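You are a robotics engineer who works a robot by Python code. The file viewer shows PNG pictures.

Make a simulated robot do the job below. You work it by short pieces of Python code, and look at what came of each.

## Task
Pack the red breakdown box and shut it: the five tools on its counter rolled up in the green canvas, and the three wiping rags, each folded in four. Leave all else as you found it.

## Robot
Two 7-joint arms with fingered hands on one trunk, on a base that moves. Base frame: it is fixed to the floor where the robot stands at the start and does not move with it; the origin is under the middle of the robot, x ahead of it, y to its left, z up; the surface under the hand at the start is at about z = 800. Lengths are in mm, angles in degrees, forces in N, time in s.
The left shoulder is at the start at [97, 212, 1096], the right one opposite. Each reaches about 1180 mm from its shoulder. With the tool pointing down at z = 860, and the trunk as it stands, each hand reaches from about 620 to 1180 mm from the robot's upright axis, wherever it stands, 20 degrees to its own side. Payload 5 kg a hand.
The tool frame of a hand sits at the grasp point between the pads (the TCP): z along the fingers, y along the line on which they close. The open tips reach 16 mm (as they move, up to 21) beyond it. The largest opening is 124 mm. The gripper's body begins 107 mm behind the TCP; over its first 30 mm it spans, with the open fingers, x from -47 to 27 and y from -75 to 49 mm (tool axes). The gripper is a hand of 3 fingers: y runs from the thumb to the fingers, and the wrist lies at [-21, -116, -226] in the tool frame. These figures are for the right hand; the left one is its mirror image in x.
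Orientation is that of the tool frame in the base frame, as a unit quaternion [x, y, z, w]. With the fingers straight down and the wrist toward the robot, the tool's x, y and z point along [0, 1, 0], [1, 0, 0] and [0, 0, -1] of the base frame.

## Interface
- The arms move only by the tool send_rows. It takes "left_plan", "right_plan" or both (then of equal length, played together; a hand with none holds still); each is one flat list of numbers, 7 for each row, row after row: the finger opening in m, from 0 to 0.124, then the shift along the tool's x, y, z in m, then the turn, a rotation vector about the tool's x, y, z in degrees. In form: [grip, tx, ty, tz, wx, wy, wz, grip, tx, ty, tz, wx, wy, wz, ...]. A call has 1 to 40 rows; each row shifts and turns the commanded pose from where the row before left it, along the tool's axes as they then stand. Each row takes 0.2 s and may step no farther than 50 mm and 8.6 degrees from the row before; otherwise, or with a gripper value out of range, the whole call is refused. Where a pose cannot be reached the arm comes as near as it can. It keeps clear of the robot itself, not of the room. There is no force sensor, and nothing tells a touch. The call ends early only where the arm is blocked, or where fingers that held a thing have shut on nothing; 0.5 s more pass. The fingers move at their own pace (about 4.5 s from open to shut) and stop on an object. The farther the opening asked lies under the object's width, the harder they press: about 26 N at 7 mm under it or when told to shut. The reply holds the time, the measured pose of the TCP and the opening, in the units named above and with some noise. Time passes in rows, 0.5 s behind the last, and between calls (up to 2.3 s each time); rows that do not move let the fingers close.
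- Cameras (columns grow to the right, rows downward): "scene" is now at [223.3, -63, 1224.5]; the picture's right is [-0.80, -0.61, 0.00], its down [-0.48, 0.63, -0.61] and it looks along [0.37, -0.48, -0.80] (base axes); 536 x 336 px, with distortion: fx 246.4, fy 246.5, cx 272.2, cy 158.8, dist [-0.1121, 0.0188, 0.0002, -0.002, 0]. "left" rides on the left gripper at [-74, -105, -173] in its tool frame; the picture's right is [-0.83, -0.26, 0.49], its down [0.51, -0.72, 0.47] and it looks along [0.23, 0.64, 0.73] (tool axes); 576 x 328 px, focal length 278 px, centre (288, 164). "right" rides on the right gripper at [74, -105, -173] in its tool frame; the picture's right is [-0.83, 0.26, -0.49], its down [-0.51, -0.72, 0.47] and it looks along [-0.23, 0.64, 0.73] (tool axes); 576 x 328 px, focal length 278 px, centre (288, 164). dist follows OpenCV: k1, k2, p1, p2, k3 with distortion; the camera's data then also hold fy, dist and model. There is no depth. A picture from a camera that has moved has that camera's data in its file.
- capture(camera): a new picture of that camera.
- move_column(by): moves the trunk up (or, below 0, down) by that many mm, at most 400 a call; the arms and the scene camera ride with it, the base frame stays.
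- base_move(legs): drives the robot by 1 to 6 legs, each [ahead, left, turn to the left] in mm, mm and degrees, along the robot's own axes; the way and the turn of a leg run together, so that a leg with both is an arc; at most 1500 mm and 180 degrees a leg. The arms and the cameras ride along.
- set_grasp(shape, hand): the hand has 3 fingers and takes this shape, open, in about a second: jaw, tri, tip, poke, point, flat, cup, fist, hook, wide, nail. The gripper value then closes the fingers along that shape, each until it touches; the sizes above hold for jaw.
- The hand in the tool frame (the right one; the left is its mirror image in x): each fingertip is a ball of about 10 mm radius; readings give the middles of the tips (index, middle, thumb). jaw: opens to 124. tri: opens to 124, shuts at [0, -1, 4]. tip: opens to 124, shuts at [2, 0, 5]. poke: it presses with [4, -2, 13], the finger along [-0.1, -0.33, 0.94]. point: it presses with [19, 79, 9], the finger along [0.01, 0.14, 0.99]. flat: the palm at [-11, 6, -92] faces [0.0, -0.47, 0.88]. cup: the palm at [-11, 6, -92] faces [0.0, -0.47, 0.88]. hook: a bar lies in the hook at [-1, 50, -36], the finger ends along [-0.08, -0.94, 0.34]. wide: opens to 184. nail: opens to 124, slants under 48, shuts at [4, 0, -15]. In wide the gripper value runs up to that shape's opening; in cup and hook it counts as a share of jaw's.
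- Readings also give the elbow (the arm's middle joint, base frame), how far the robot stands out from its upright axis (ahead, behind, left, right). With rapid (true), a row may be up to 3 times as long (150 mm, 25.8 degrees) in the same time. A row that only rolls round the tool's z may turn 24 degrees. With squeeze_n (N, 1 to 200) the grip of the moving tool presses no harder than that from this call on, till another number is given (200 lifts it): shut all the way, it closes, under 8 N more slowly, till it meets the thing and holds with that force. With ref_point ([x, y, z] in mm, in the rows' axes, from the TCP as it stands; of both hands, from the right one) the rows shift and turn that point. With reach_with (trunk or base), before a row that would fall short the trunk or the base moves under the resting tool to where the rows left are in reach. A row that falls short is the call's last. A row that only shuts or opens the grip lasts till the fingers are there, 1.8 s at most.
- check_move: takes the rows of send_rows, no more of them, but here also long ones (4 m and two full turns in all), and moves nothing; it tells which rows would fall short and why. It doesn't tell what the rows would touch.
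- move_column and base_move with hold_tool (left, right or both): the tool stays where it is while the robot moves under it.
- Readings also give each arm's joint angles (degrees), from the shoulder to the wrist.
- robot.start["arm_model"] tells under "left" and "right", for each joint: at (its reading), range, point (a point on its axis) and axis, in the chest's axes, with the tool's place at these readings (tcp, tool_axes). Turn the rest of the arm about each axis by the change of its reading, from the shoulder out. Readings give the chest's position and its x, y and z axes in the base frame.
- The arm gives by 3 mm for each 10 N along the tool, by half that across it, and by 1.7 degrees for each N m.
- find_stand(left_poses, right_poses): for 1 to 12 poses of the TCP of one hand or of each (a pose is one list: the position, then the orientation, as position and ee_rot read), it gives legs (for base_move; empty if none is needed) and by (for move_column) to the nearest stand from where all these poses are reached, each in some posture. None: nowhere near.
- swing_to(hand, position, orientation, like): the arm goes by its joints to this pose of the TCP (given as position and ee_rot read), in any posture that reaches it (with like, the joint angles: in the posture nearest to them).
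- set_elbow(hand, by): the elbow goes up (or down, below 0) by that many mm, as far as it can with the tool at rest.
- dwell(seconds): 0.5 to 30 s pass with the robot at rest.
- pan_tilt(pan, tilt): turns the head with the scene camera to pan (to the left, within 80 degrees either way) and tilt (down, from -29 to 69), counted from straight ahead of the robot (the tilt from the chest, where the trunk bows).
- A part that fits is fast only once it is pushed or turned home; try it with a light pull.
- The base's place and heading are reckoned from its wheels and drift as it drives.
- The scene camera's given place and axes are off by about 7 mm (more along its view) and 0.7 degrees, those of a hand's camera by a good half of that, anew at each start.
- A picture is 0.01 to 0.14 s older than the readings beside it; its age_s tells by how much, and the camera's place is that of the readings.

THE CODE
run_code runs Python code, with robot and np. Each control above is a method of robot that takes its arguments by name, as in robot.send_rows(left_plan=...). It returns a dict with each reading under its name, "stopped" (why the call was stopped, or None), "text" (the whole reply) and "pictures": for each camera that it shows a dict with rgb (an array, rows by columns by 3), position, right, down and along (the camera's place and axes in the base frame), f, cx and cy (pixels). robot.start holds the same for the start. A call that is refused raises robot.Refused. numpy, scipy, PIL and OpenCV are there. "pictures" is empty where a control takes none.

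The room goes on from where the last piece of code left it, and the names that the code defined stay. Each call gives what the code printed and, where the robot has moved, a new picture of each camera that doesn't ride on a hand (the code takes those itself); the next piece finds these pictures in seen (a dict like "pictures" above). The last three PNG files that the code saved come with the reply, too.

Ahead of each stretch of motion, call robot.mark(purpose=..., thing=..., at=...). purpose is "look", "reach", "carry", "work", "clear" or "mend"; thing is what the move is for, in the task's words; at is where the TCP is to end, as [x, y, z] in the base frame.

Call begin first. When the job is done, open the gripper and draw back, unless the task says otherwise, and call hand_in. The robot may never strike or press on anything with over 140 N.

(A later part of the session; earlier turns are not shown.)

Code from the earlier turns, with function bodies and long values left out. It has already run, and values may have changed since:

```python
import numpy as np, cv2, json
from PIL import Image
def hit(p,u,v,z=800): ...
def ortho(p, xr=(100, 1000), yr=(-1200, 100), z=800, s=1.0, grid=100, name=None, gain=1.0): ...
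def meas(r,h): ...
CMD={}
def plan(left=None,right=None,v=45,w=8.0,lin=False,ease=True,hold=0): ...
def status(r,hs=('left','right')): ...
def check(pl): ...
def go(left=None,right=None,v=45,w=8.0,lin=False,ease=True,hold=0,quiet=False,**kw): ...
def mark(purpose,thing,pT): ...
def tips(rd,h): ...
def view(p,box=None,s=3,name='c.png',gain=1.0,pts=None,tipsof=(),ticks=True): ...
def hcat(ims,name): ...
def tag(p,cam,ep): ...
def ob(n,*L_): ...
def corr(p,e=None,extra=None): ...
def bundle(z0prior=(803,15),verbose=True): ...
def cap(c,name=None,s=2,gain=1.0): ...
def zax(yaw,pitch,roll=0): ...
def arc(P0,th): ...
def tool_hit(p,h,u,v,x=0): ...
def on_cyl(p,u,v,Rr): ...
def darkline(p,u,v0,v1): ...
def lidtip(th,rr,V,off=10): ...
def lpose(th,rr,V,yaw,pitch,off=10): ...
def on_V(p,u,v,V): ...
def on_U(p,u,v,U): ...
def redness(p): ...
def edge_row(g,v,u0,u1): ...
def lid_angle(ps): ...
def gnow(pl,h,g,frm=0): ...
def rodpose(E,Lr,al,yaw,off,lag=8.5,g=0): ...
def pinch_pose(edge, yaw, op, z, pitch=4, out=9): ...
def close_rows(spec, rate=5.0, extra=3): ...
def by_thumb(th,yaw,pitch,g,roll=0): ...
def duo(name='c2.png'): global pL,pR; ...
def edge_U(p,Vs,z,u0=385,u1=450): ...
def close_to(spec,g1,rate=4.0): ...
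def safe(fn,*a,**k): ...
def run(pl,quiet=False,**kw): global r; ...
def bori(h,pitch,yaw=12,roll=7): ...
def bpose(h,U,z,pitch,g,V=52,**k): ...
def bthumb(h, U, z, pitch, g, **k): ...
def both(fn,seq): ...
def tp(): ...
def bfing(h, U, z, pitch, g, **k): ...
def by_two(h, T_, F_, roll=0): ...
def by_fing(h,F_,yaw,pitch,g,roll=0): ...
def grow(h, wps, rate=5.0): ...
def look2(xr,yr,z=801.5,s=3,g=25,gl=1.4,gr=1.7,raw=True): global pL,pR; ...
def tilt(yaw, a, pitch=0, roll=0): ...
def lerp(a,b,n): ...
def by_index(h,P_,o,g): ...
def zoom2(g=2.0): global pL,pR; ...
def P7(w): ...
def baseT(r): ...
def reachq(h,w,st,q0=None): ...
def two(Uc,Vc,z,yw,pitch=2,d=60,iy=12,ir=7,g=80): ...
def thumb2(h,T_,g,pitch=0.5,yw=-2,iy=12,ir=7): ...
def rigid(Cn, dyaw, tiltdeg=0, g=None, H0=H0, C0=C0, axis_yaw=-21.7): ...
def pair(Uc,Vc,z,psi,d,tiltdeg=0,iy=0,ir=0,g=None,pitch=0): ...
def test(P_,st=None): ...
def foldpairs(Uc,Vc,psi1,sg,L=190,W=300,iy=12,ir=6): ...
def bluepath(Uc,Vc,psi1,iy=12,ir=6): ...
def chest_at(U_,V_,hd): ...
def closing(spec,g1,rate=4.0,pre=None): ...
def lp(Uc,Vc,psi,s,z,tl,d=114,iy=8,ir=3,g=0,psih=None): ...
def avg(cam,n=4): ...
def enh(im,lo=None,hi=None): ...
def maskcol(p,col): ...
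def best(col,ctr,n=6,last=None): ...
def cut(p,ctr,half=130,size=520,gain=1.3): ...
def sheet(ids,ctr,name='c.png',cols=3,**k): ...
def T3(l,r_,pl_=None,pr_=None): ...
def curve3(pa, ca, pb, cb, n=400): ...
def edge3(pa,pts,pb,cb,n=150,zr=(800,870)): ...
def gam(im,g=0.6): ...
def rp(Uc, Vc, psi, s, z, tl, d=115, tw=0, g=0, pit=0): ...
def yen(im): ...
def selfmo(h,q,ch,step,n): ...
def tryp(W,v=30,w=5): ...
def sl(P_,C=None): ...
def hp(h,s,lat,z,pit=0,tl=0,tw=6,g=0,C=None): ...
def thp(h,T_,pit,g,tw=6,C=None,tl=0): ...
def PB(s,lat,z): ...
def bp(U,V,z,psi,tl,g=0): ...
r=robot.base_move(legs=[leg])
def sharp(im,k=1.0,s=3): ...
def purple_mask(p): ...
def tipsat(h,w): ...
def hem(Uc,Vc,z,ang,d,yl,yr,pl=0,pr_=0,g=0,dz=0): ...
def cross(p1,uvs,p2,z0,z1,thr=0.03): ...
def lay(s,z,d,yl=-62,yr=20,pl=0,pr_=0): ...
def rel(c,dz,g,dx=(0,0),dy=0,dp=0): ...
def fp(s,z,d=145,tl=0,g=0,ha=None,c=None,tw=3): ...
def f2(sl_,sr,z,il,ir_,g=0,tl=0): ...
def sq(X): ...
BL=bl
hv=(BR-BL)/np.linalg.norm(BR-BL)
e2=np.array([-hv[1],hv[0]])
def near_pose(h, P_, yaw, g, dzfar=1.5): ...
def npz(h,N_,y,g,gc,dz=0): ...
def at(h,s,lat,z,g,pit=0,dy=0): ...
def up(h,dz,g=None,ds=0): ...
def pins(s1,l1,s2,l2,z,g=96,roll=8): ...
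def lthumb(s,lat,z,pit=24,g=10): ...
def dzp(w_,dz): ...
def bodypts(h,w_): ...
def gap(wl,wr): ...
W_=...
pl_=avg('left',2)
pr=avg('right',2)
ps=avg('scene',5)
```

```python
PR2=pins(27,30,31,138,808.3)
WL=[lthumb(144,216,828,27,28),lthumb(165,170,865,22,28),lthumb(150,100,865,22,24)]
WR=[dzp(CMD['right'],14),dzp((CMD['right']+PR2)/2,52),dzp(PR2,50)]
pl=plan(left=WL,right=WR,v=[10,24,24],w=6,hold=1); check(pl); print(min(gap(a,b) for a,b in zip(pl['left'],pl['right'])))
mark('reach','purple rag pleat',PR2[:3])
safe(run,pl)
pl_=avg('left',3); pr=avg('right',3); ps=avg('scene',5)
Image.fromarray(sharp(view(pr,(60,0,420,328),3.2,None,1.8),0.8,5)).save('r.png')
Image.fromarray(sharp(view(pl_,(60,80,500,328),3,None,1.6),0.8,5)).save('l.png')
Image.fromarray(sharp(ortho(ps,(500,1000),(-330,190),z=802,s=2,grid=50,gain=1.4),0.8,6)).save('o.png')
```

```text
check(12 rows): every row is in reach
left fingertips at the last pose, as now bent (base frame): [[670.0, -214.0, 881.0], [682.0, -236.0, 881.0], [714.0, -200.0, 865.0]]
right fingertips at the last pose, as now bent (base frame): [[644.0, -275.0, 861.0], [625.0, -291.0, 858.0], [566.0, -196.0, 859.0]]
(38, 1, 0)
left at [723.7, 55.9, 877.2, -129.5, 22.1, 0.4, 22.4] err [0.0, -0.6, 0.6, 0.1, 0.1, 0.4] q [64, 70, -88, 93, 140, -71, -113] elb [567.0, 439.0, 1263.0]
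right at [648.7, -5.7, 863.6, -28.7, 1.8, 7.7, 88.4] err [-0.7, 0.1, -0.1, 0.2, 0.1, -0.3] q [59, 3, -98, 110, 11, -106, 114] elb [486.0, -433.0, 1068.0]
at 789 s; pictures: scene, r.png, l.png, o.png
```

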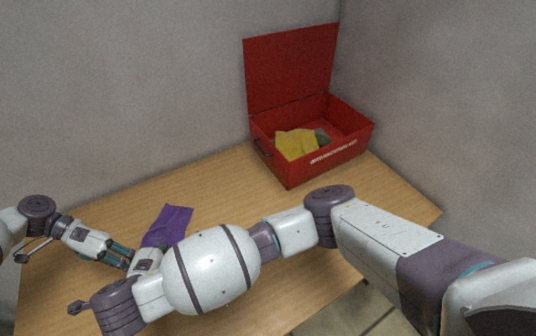

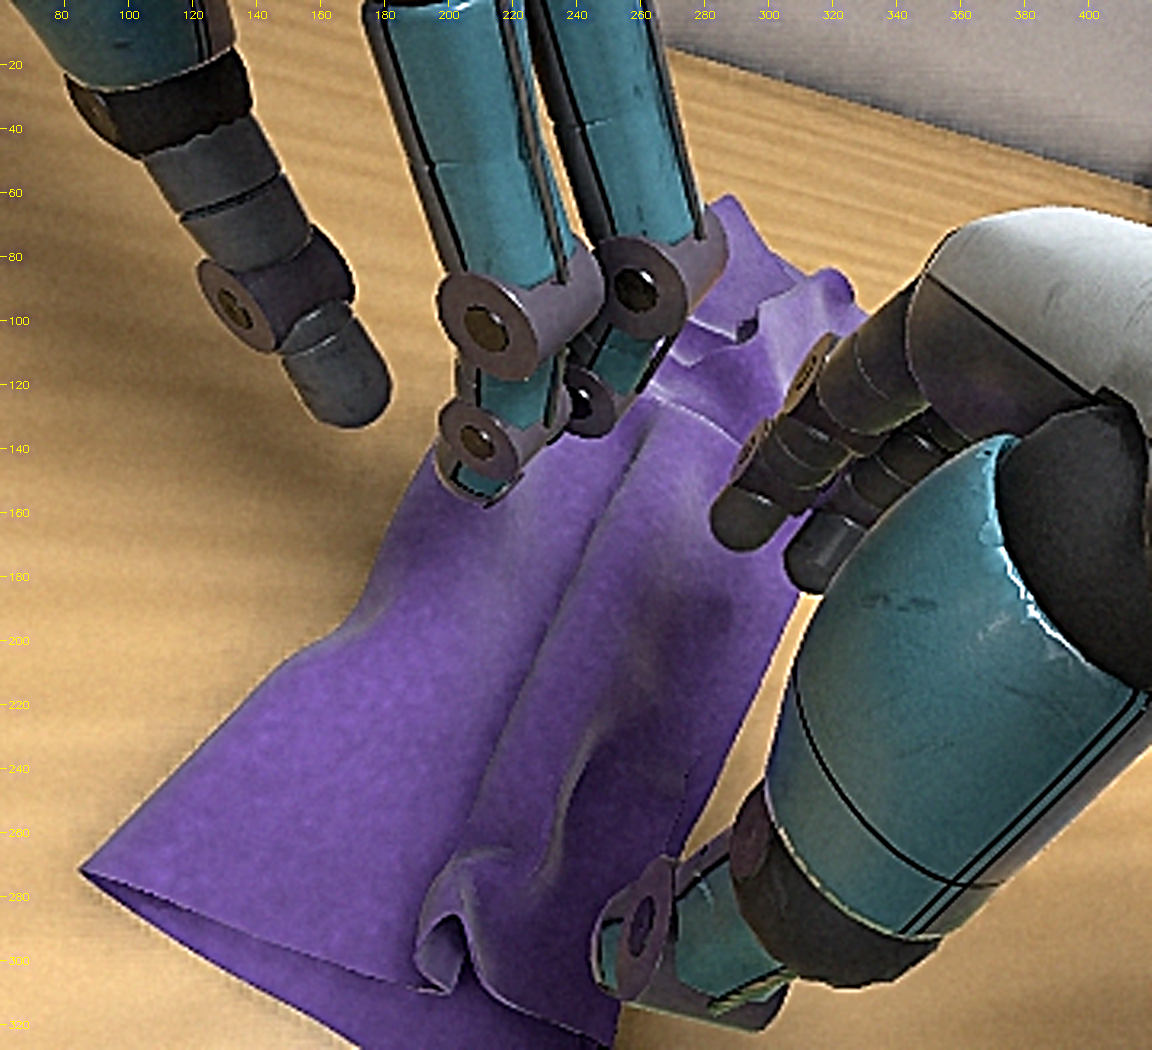

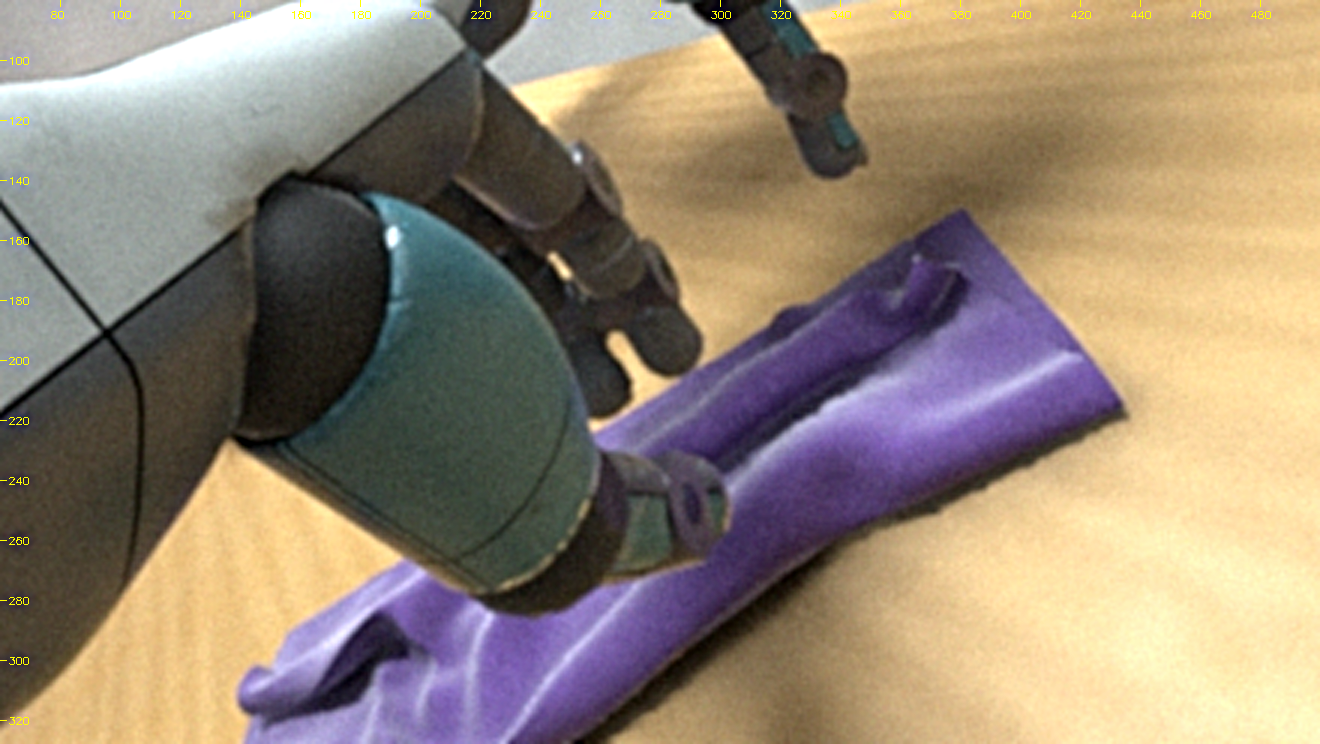

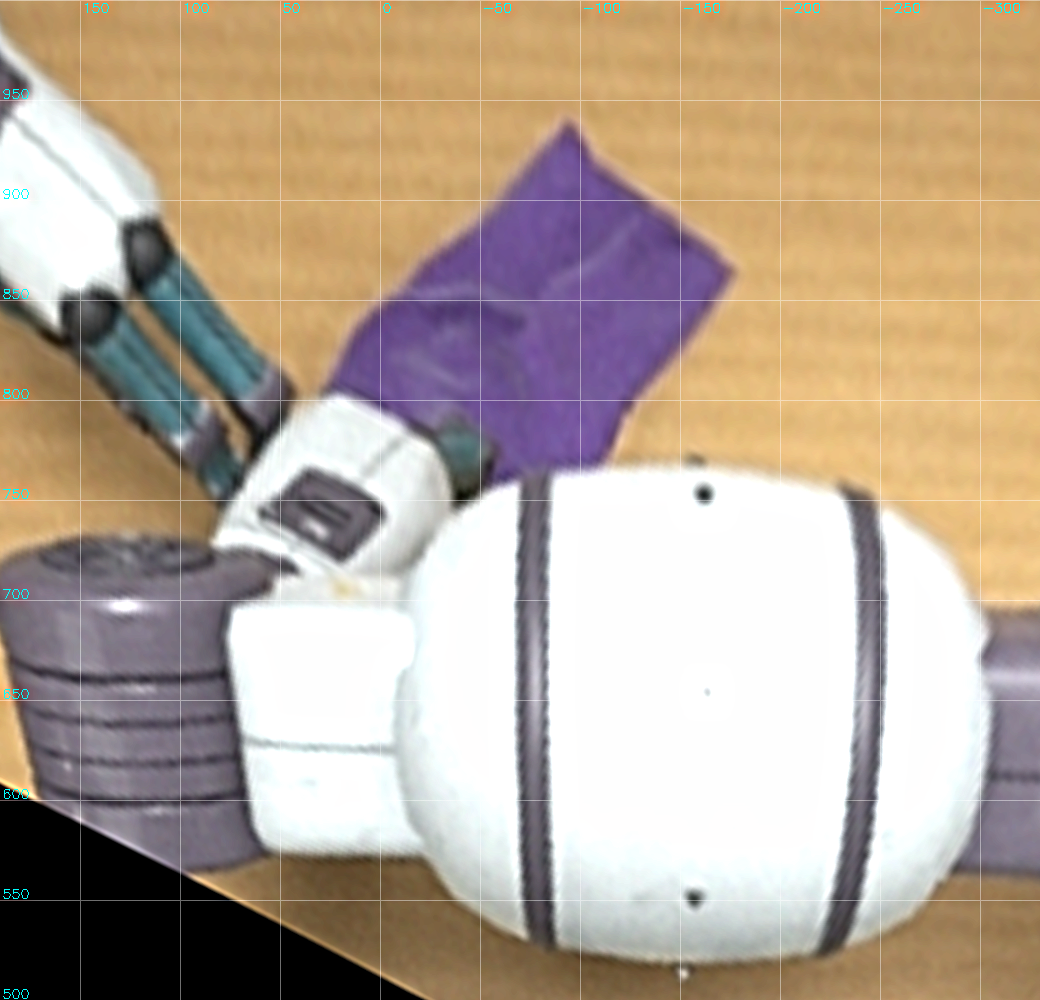

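```python
print('R hem',[sq(hit(pr,u,v,803)) for u,v in [(310,188),(295,217),(275,258),(253,320)]],'TL',sq(hit(pr,251,326,804)))
print('R crest',[sq(hit(pr,u,v,815)) for u,v in [(262,135),(240,180),(220,225),(203,268),(190,295)]],'inner',sq(hit(pr,203,308,805)))
print('R fold',[sq(hit(pr,u,v,806)) for u,v in [(195,142),(172,190),(150,207),(85,272)]])
print('R top left edge',[sq(hit(pr,u,v,804)) for u,v in [(140,292),(190,308),(225,318)]],'lower edge',[sq(hit(pr,u,v,802)) for u,v in [(130,302),(172,327)]])
print('L',sq(hit(pl_,381,150,806)),sq(hit(pl_,435,217,808)),[sq(hit(pl_,u,v,806)) for u,v in [(340,174),(285,206)]])
print('scene right end',[sq(X) for X in ([865,-178],[940,-95],[800,-128])])
```

```text
R hem [[21, 170], [21, 127], [20, 78], [13, 27]] TL [12, 22]
R crest [[99, 185], [87, 118], [76, 70], [67, 34], [63, 14]] inner [50, 14]
R fold [[147, 132], [129, 76], [131, 53], [130, -7]]
R top left edge [[93, 1], [58, 10], [32, 17]] lower edge [[95, -7], [61, -5]]
L [13, 2] [132, 1] [[14, 57], [14, 136]]
scene right end [[41, 358], [153, 363], [38, 276]]
at 789 s; pictures: none, as the robot has not moved
```

```python
def rthumb(s,lat,z,pit=9,g=90,yaw=-29,roll=8): return np.array(by_thumb([*(BL+e2*s+hv*lat),z],yaw,pit,g,roll))
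WL=[lthumb(110,52,846,26,20),lthumb(92,40,826,27,20),lthumb(91,40,815.2,27,20)]
WR=[rthumb(27,40,836,6),rthumb(26,42,818),rthumb(26,42,808.0)]
pl=plan(left=WL,right=WR,v=[18,12,6],w=5,hold=1); check(pl); print([gap(a,b) for a,b in zip(pl['left'],pl['right'])][-4:])
mark('work','purple rag, smoothing',lthumb(135,36,815)[:3])
safe(run,pl); tp()
eL=meas(r,'left')[2]-CMD['left'][2]; eR=meas(r,'right')[2]-CMD['right'][2]
if eR>2 and eL>1.0:
    safe(go,left=[lthumb(136,36,815.2,27,20)],v=6,w=5,hold=1); tp()
pl_=avg('left',2); pr=avg('right',2)
Image.fromarray(sharp(view(pr,(0,0,420,328),3,None,1.8),0.8,5)).save('r.png')
Image.fromarray(sharp(view(pl_,(60,80,500,328),3,None,1.6),0.8,5)).save('l.png')
```

```text
check(10 rows): every row is in reach
left fingertips at the last pose, as now bent (base frame): [[593.0, -189.0, 833.0], [606.0, -210.0, 833.0], [633.0, -177.0, 814.0]]
right fingertips at the last pose, as now bent (base frame): [[647.0, -287.0, 824.0], [628.0, -303.0, 821.0], [573.0, -210.0, 807.0]]
[(14, 0, 9), (13, 0, 9), (13, 0, 9), (13, 0, 9)]
left at [642.5, 51.4, 828.8, -129.4, 27.2, 0.1, 20.1] err [0.8, -0.1, 1.4, 0.3, 0.2, 0.1] q [57, 71, -90, 97, 144, -66, -120] elb [546.0, 450.0, 1248.0]
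right at [656.3, -14.6, 822.7, -28.9, 8.2, 7.9, 89.1] err [-1.2, 0.5, 2.5, 0.1, -0.8, -0.1] q [58, 3, -104, 106, 4, -104, 117] elb [479.0, -428.0, 1059.0]
[[623.0, 42.0, 833.0], [642.0, 26.0, 835.0], [652.0, 65.0, 818.0]] [[708.0, -33.0, 826.0], [696.0, -55.0, 824.0], [611.0, 12.0, 811.0]] 20.1 89.1
left at [667.1, 86.4, 829.3, -129.4, 27.3, 0.3, 21.4] err [-0.2, -2.3, 1.9, 0.3, 0.3, 0.3] q [56, 71, -88, 92, 145, -71, -123] elb [544.0, 452.0, 1250.0]
[[648.0, 77.0, 833.0], [667.0, 61.0, 835.0], [678.0, 100.0, 817.0]] [[708.0, -33.0, 826.0], [696.0, -55.0, 824.0], [609.0, 13.0, 813.0]] 21.4 89.8
at 794 s; pictures: scene, r.png, l.png
```

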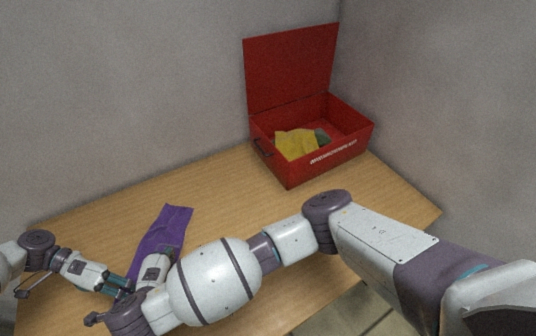

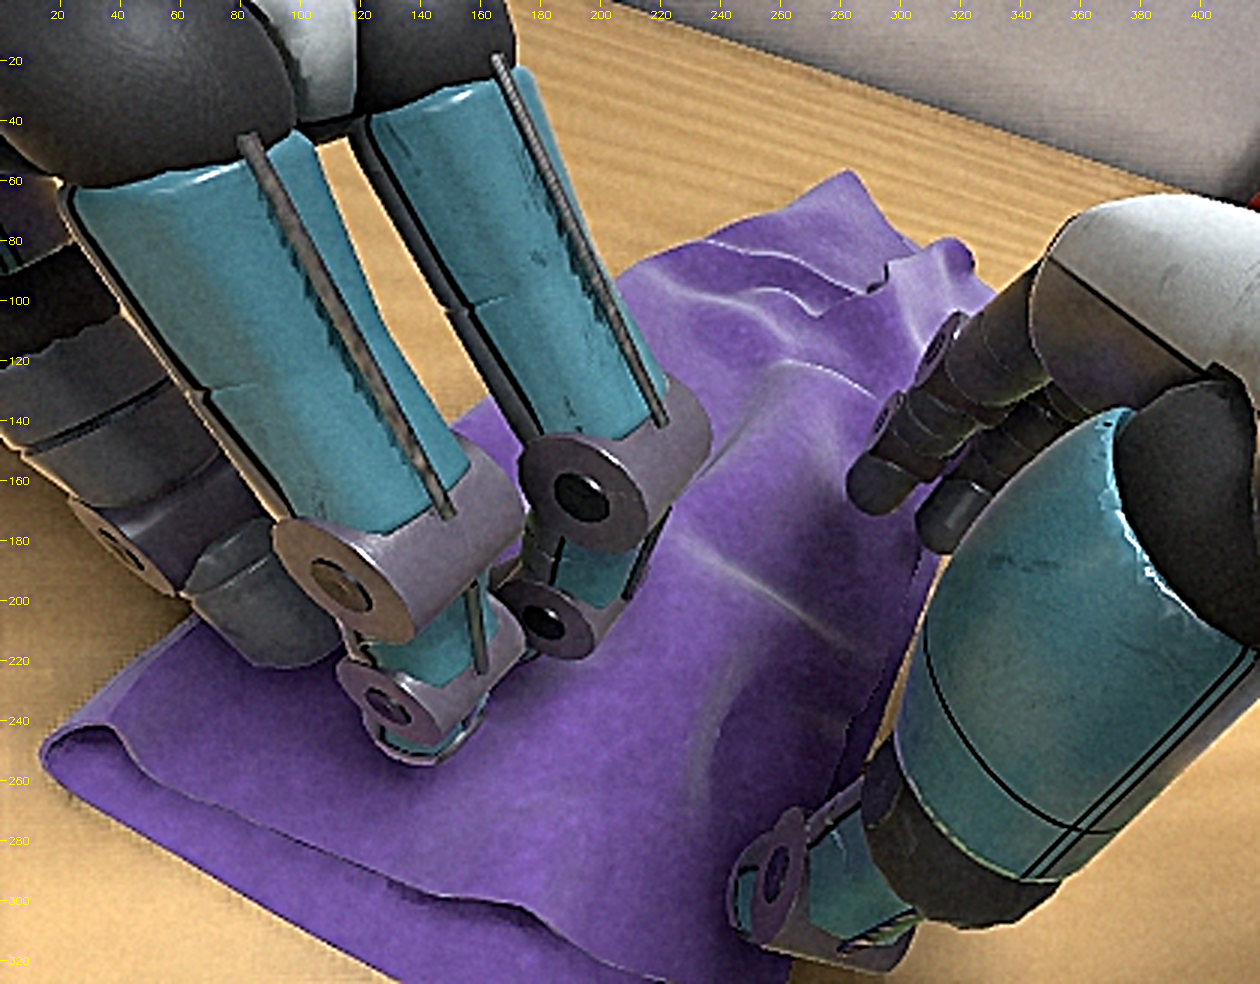

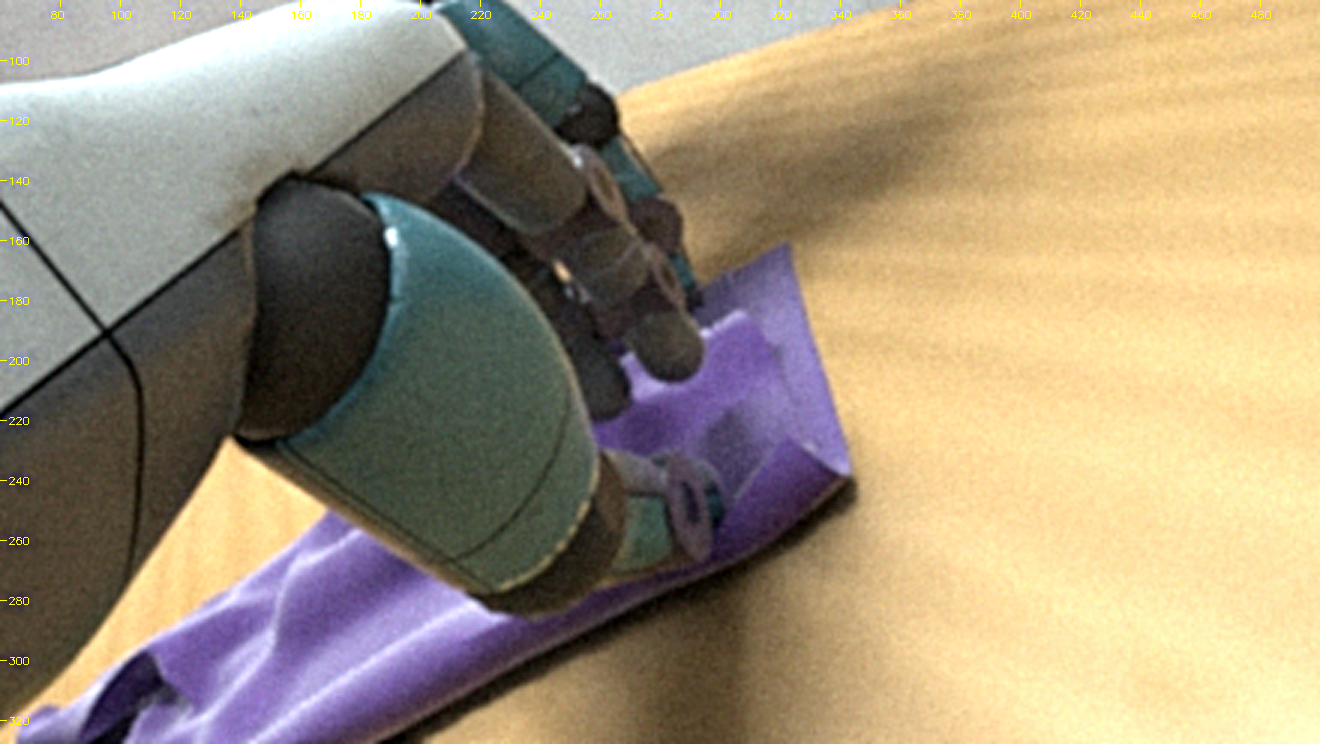

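```python
WL=[lthumb(136,36,828,27,20),lthumb(170,150,868,24,20),lthumb(165,290,858,25,20)]
WR=[dzp(CMD['right'],14),rthumb(25,150,858,7),rthumb(36,290,848,8)]
pl=plan(left=WL,right=WR,v=[10,30,30],w=6,hold=1); check(pl); print(min(gap(a,b) for a,b in zip(pl['left'],pl['right'])))
mark('reach','purple rag pleat',WR[-1][:3])
safe(run,pl)
pl_=avg('left',3); pr=avg('right',3); ps=avg('scene',5)
Image.fromarray(sharp(view(pr,(0,60,360,328),3.4,None,1.8),0.8,5)).save('r.png')
Image.fromarray(sharp(view(pl_,(136,50,576,328),3,None,1.6),0.8,5)).save('l.png')
Image.fromarray(sharp(ortho(ps,(500,1000),(-330,190),z=802,s=2,grid=50,gain=1.4),0.8,6)).save('o.png')
```

```text
check(13 rows): every row is in reach
left fingertips at the last pose, as now bent (base frame): [[781.0, -370.0, 874.0], [794.0, -391.0, 875.0], [819.0, -359.0, 859.0]]
right fingertips at the last pose, as now bent (base frame): [[778.0, -500.0, 863.0], [759.0, -515.0, 859.0], [703.0, -420.0, 848.0]]
(56, 0, 9)
left at [881.6, -50.5, 870.6, -129.5, 25.1, -0.0, 19.8] err [0.4, 0.7, 0.9, 0.1, 0.1, -0.0] q [70, 46, -85, 60, 143, -84, -114] elb [671.0, 283.0, 1207.0]
right at [854.2, -163.8, 859.2, -29.0, 7.8, 7.8, 90.1] err [-0.9, 1.8, -0.0, 0.0, -0.2, -0.2] q [69, 13, -94, 95, 14, -83, 104] elb [499.0, -523.0, 1136.0]
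at 797 s; pictures: scene, r.png, l.png, o.png
```

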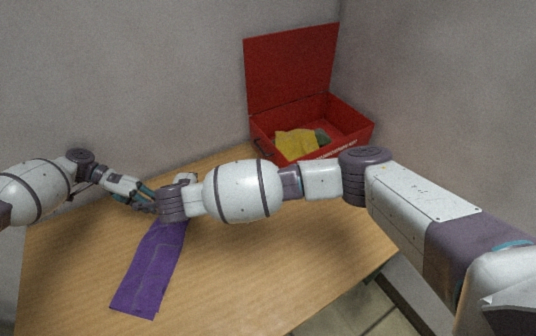

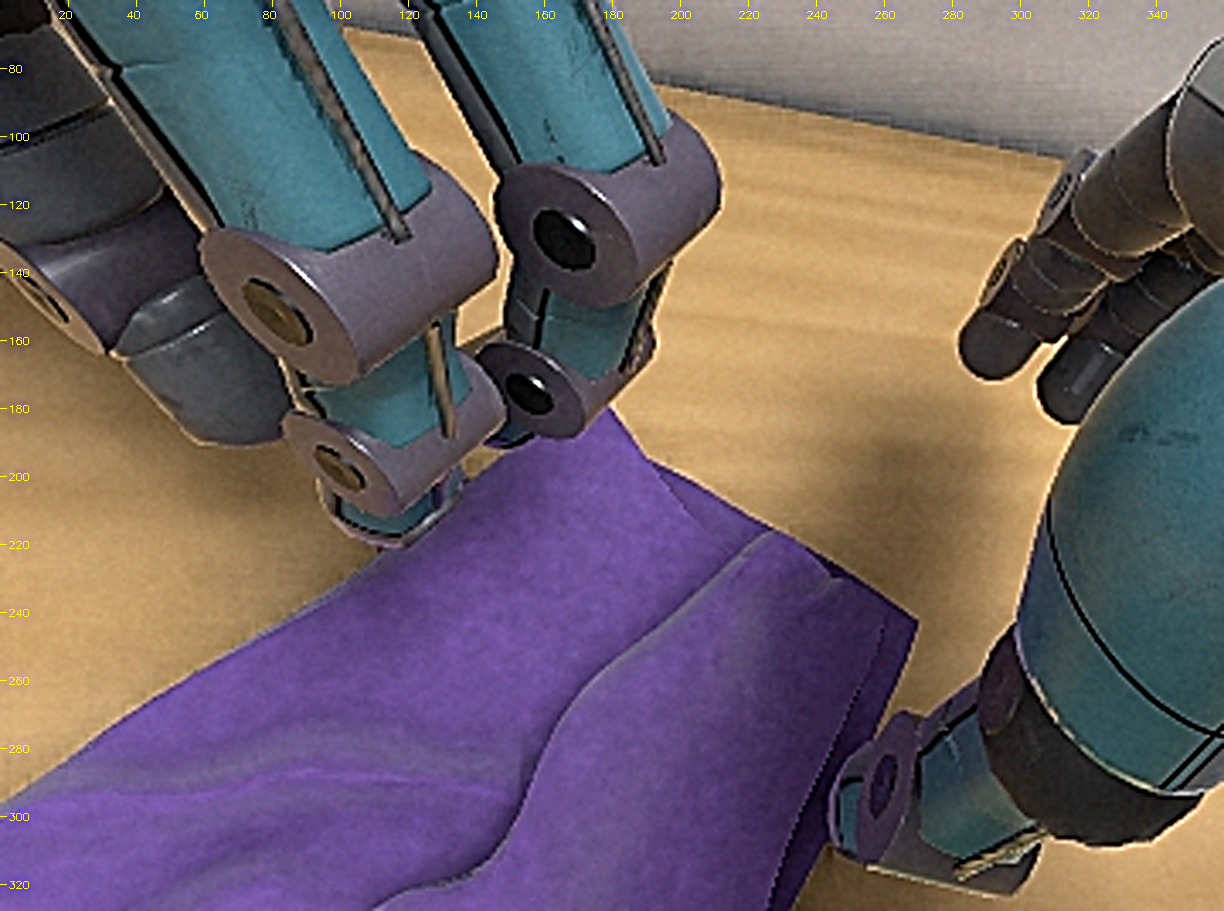

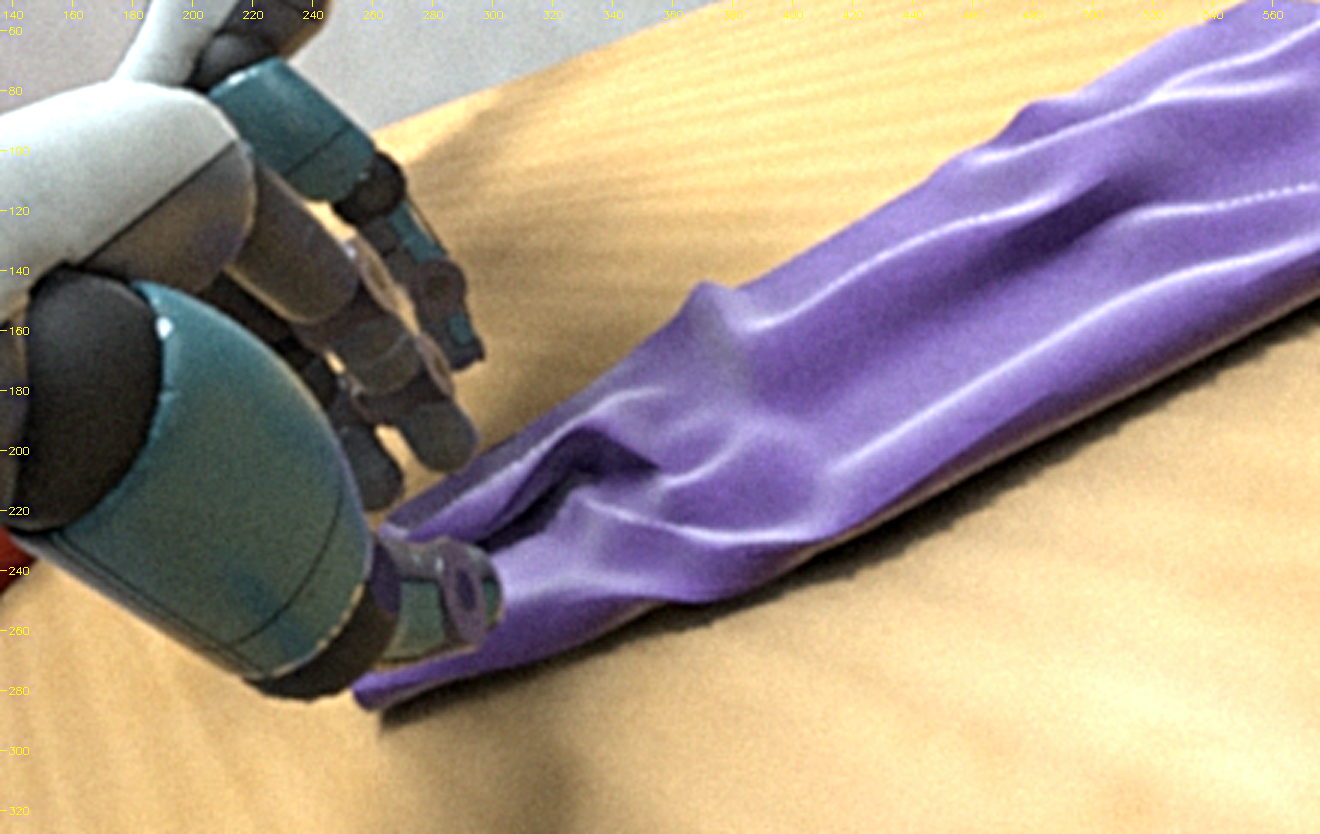

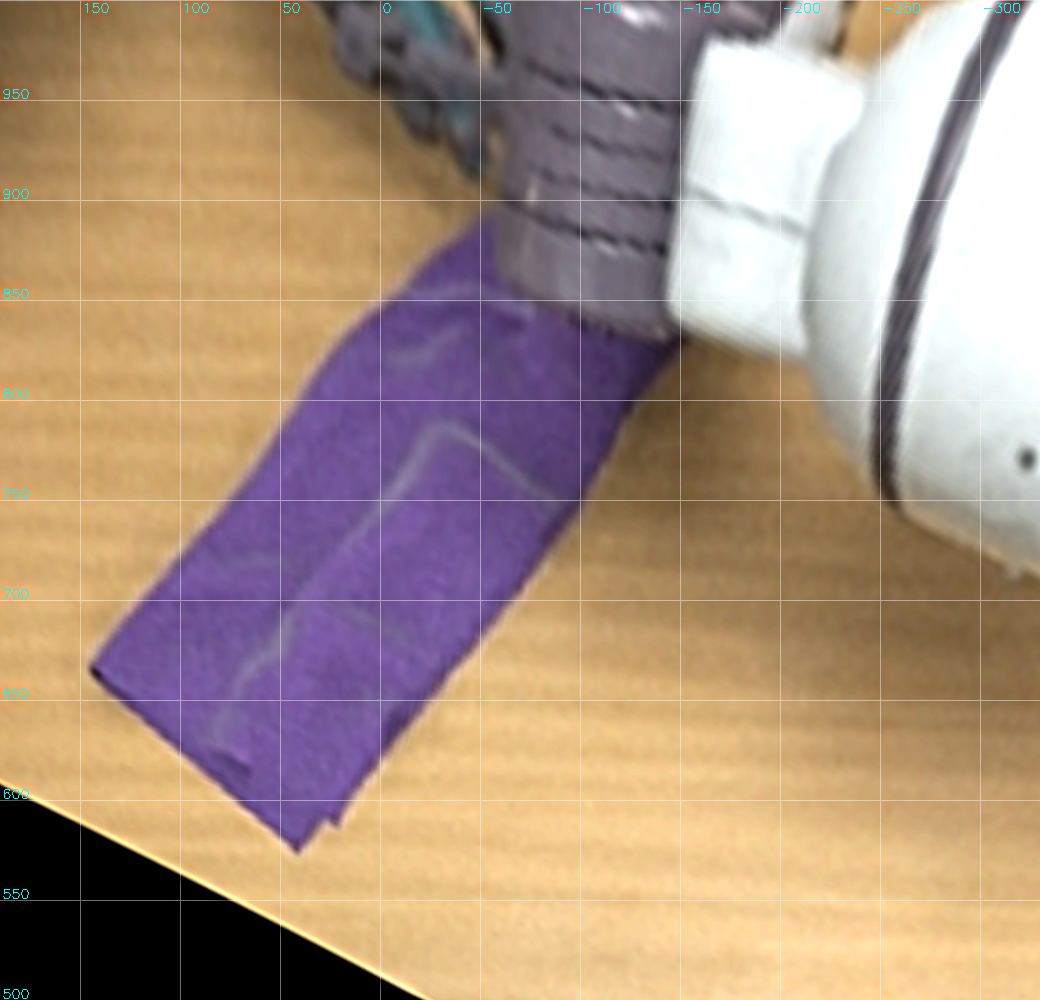

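```python
print('bottom hem',[sq(hit(pr,u,v,802)) for u,v in [(270,243),(258,272),(234,325)]])
print('top hem',[sq(hit(pr,u,v,804)) for u,v in [(261,241),(247,278),(227,325)]])
print('crest',[sq(hit(pr,u,v,817)) for u,v in [(226,216),(195,241),(170,264),(150,300),(135,319)]])
print('fold',[sq(hit(pr,u,v,808)) for u,v in [(179,180),(110,224),(60,257),(5,293)]])
print('right edge',[sq(hit(pr,u,v,803)) for u,v in [(192,196),(226,215)]])
```

```text
bottom hem [[41, 352], [39, 322], [37, 279]]
top hem [[49, 347], [45, 312], [41, 276]]
crest [[86, 341], [94, 308], [98, 285], [93, 261], [93, 249]]
fold [[140, 352], [151, 290], [156, 257], [161, 229]]
right edge [[122, 349], [88, 351]]
at 797 s; pictures: none, as the robot has not moved
```

```python
WL=[lthumb(128,316,842,26,18),lthumb(113,320,828,27,16),lthumb(112,320,815.2,27,16)]
WR=[rthumb(48,314,832,8),rthumb(50,320,818),rthumb(50,320,808.0)]
pl=plan(left=WL,right=WR,v=[16,12,6],w=5,hold=1); check(pl); print([gap(a,b) for a,b in zip(pl['left'],pl['right'])][-4:])
mark('work','purple rag, smoothing',lthumb(150,321,815)[:3])
safe(run,pl); tp()
eL=meas(r,'left')[2]-CMD['left'][2]; eR=meas(r,'right')[2]-CMD['right'][2]
if eR>1.8 and eL>1.0:
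    safe(go,left=[lthumb(153,322,815.2,27,16)],v=6,w=5,hold=1); tp()
pl_=avg('left',2); pr=avg('right',2)
Image.fromarray(sharp(view(pr,(0,100,360,328),3.4,None,1.8),0.8,5)).save('r.png')
Image.fromarray(sharp(view(pl_,(136,50,576,328),3,None,1.6),0.8,5)).save('l.png')
```

```text
check(9 rows): every row is in reach
left fingertips at the last pose, as now bent (base frame): [[752.0, -421.0, 832.0], [764.0, -442.0, 833.0], [788.0, -410.0, 815.0]]
right fingertips at the last pose, as now bent (base frame): [[805.0, -519.0, 824.0], [786.0, -535.0, 821.0], [729.0, -440.0, 808.0]]
[(15, 0, 9), (14, 0, 9), (14, 0, 9), (14, 0, 9)]
left at [872.8, -108.8, 828.0, -129.5, 27.1, 0.2, 15.2] err [0.9, 0.8, 1.5, 0.1, 0.1, 0.2] q [66, 40, -82, 54, 141, -83, -115] elb [674.0, 235.0, 1168.0]
right at [886.1, -172.1, 822.5, -28.8, 8.3, 7.7, 89.4] err [-0.8, 1.8, 2.3, 0.2, -0.7, -0.3] q [68, 11, -95, 87, 13, -77, 104] elb [502.0, -507.0, 1128.0]
[[855.0, -118.0, 831.0], [874.0, -133.0, 832.0], [882.0, -97.0, 815.0]] [[938.0, -191.0, 826.0], [926.0, -212.0, 824.0], [839.0, -144.0, 811.0]] 15.2 89.4
left at [900.1, -79.5, 828.0, -129.5, 27.2, 0.3, 16.8] err [0.5, -0.3, 1.5, 0.1, 0.2, 0.3] q [66, 38, -81, 46, 140, -89, -118] elb [679.0, 219.0, 1167.0]
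[[882.0, -89.0, 831.0], [901.0, -104.0, 832.0], [910.0, -68.0, 817.0]] [[938.0, -191.0, 826.0], [926.0, -213.0, 824.0], [839.0, -145.0, 811.0]] 16.8 89.8
at 802 s; pictures: scene, r.png, l.png
```

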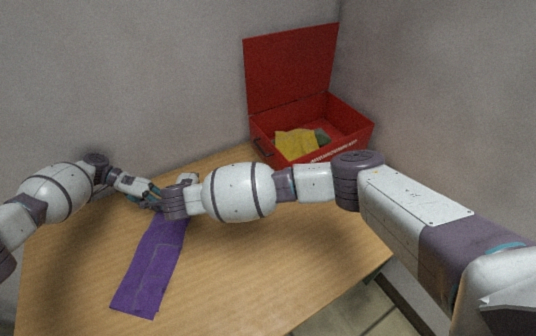

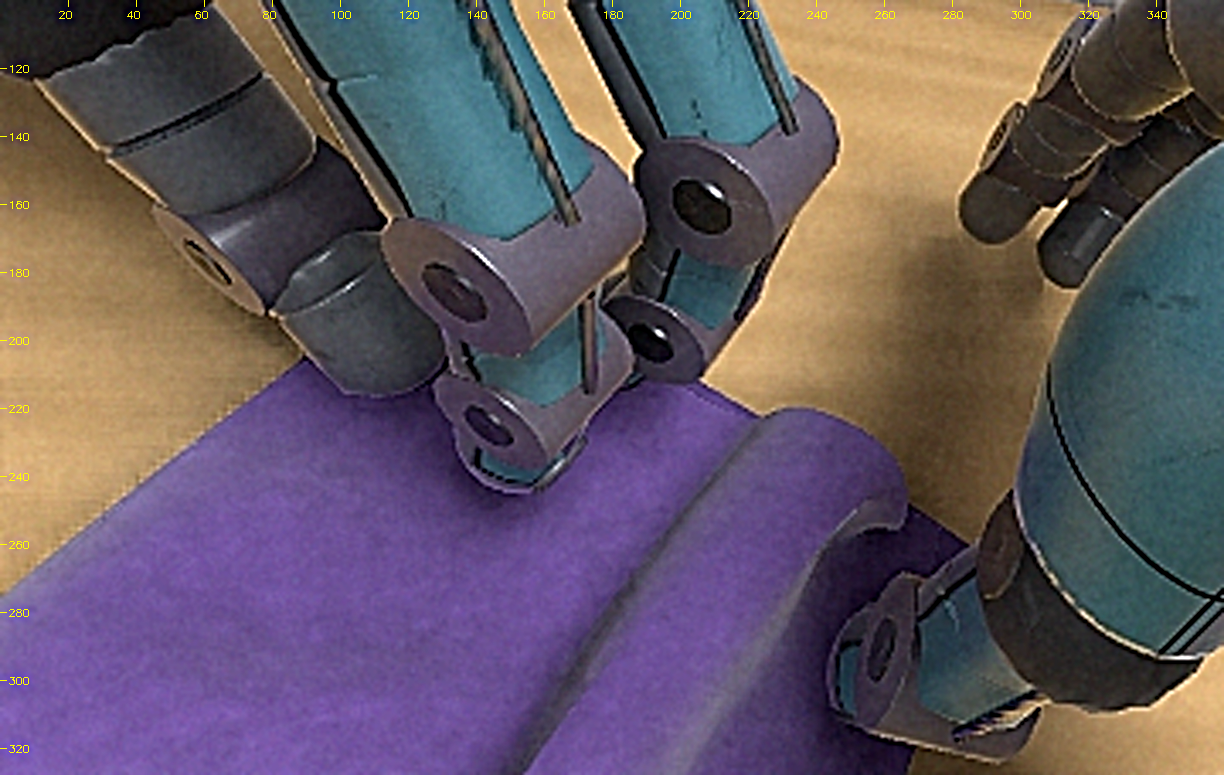

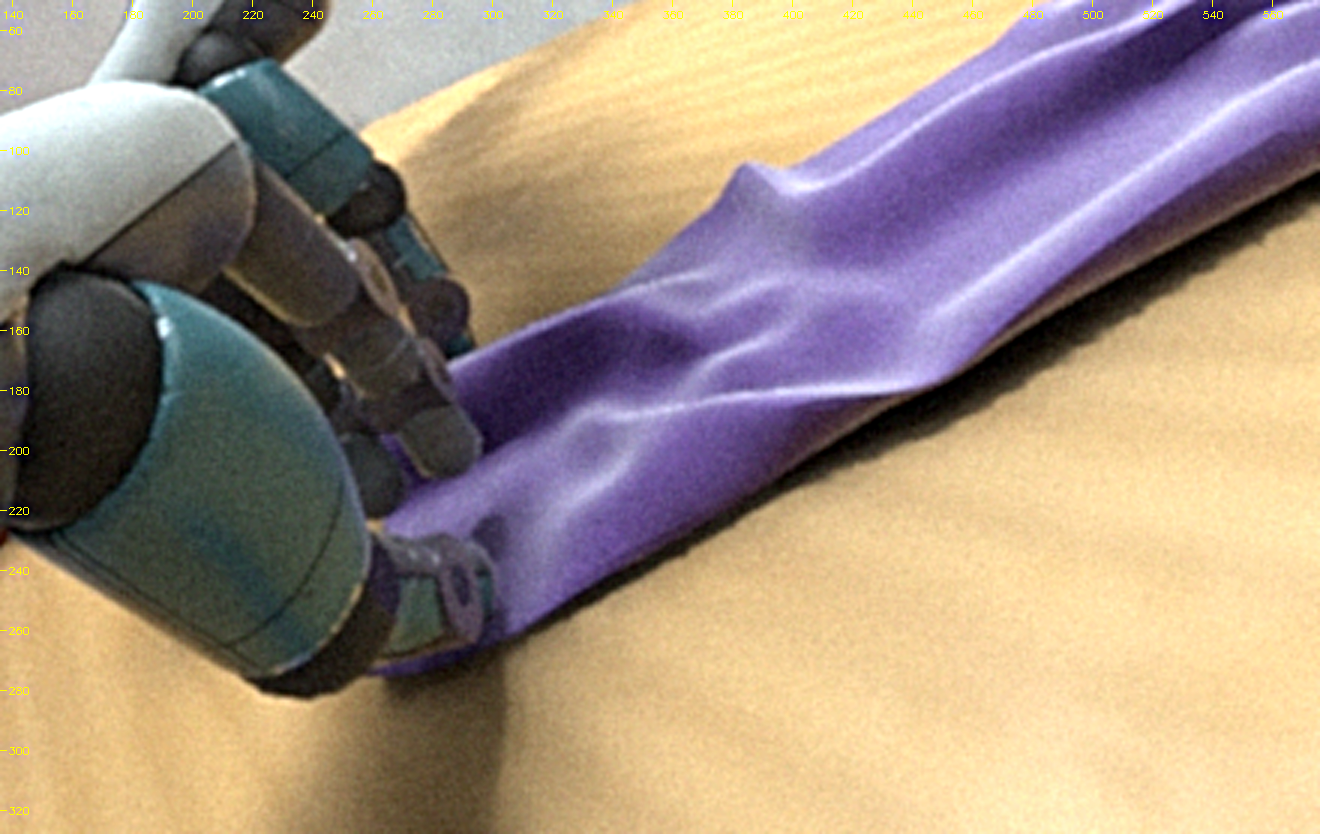

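```python
ps=avg('scene',4); pl_=avg('left',4); pr_=avg('right',4)
view(ps,None,2,'a.png',1.3)
view(pl_,None,2,'b.png',1.3,tipsof=('left','right'))
view(pr_,None,2,'c.png',1.3,tipsof=('left','right'))
status(r)
```

```text
left at [900.1, -79.5, 828.0, -129.5, 27.2, 0.3, 16.8] err [0.5, -0.3, 1.5, 0.1, 0.2, 0.3] q [66, 38, -81, 46, 140, -89, -118] elb [679.0, 219.0, 1167.0]
right at [886.6, -172.6, 822.6, -28.8, 8.4, 7.7, 89.8] err [-0.4, 1.3, 2.4, 0.2, -0.6, -0.3] q [68, 11, -95, 87, 13, -77, 104] elb [502.0, -507.0, 1128.0]
at 802 s; pictures: a.png, b.png, c.png
```

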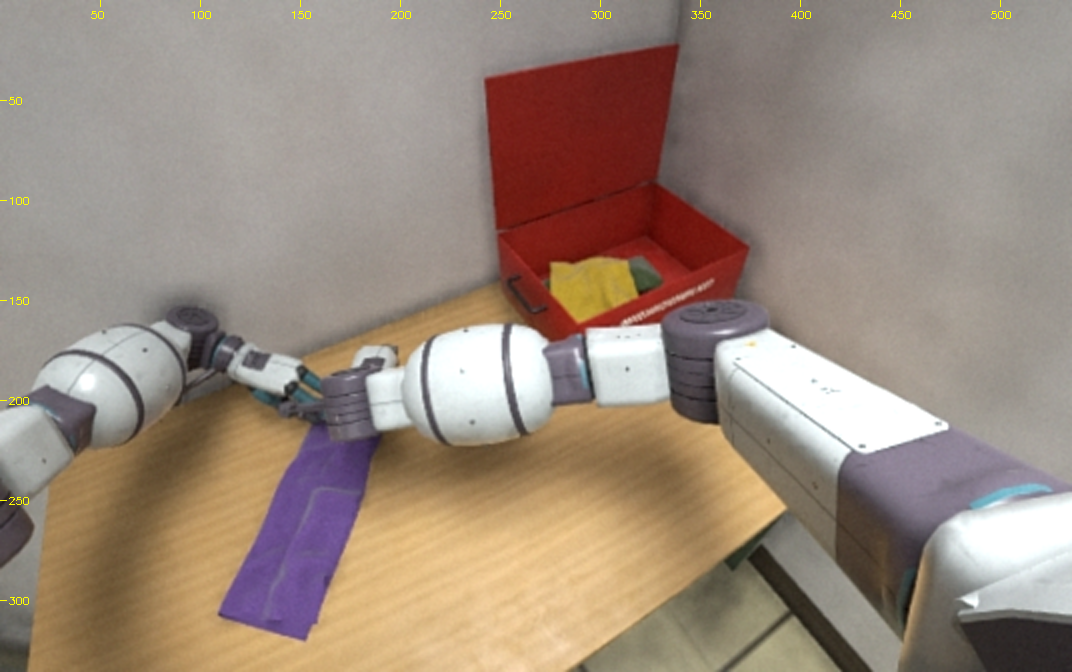

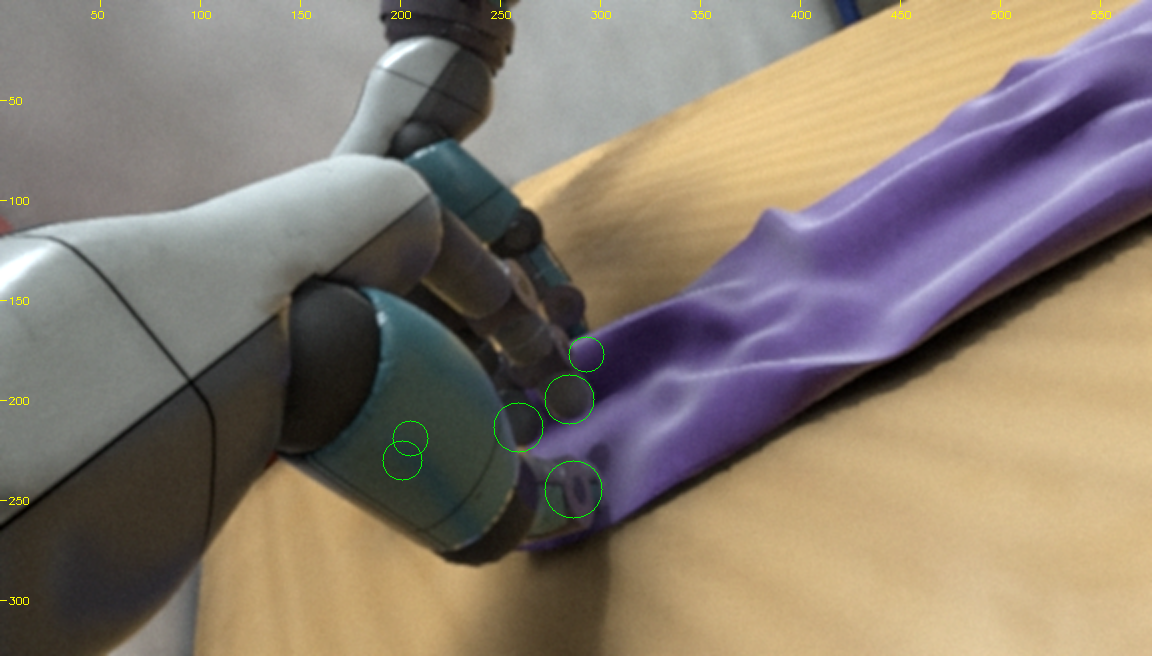

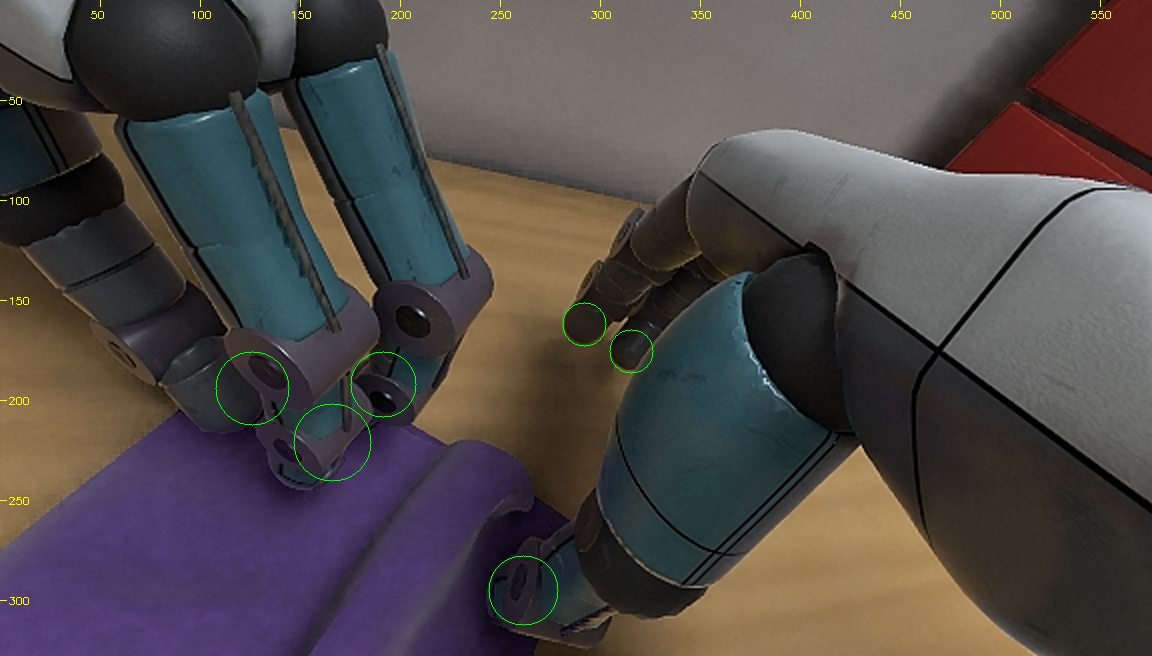

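```python
W=[lthumb(150,321,826,27,16),lthumb(122,320,826,27,16),lthumb(116,320,815.2,27,16),lthumb(154,322,815.2,27,16)]
for w in W: print(w.round(1),gap(w,CMD['right']),[sq(t)+[round(t[2])] for t in tipsat('left',w)])
pl=plan([list(w) for w in W],None,v=[25,25,14,12]); check(pl)
```

```text
[ 896.9  -80.9  837.3 -129.6   27.     0.    16. ] (52, 0, 9) [[118, 312, 841], [118, 337, 841], [150, 321, 826]]
[ 878.3 -101.8  837.3 -129.6   27.     0.    16. ] (26, 0, 9) [[90, 311, 841], [90, 336, 841], [122, 320, 826]]
[ 874.4 -106.4  826.5 -129.6   27.     0.    16. ] (17, 0, 9) [[84, 311, 830], [84, 336, 830], [116, 320, 815]]
[ 900.2  -78.4  826.5 -129.6   27.     0.    16. ] (54, 0, 2) [[122, 313, 830], [122, 338, 830], [154, 322, 815]]
check(7 rows): every row is in reach
left fingertips at the last pose, as now bent (base frame): [[791.0, -402.0, 831.0], [803.0, -423.0, 832.0], [825.0, -393.0, 816.0]]
at 802 s; pictures: scene
```

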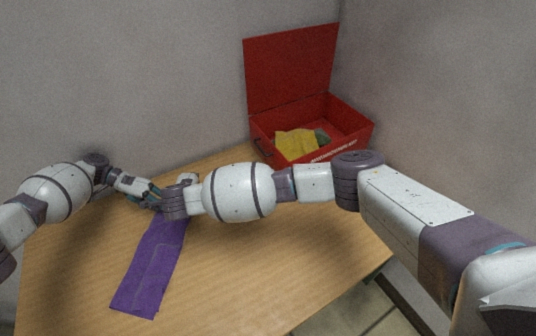

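```python
mark('work','purple wiping rag',W[-1])
go([list(w) for w in W[:3]],None,v=[20,25,12],lin=True,ease=False,hold=1)
go([list(W[3])],None,v=10,ease=False)
pl_=avg('left',3); pr_=avg('right',3)
view(pl_,None,2,'b.png',1.3,tipsof=('left','right'))
view(pr_,None,2,'c.png',1.5,tipsof=('left','right'))
```

```text
left at [875.2, -106.6, 827.7, -129.5, 27.1, 0.2, 16.8] err [0.7, -0.1, 1.2, 0.1, 0.1, 0.2] q [66, 40, -82, 54, 141, -84, -115] elb [674.0, 234.0, 1168.0]
left at [901.2, -78.7, 828.5, -129.5, 27.2, 0.3, 16.8] err [0.9, -0.3, 2.0, 0.1, 0.2, 0.3] q [66, 38, -80, 46, 140, -89, -118] elb [679.0, 220.0, 1167.0]
at 804 s; pictures: scene, b.png, c.png
```

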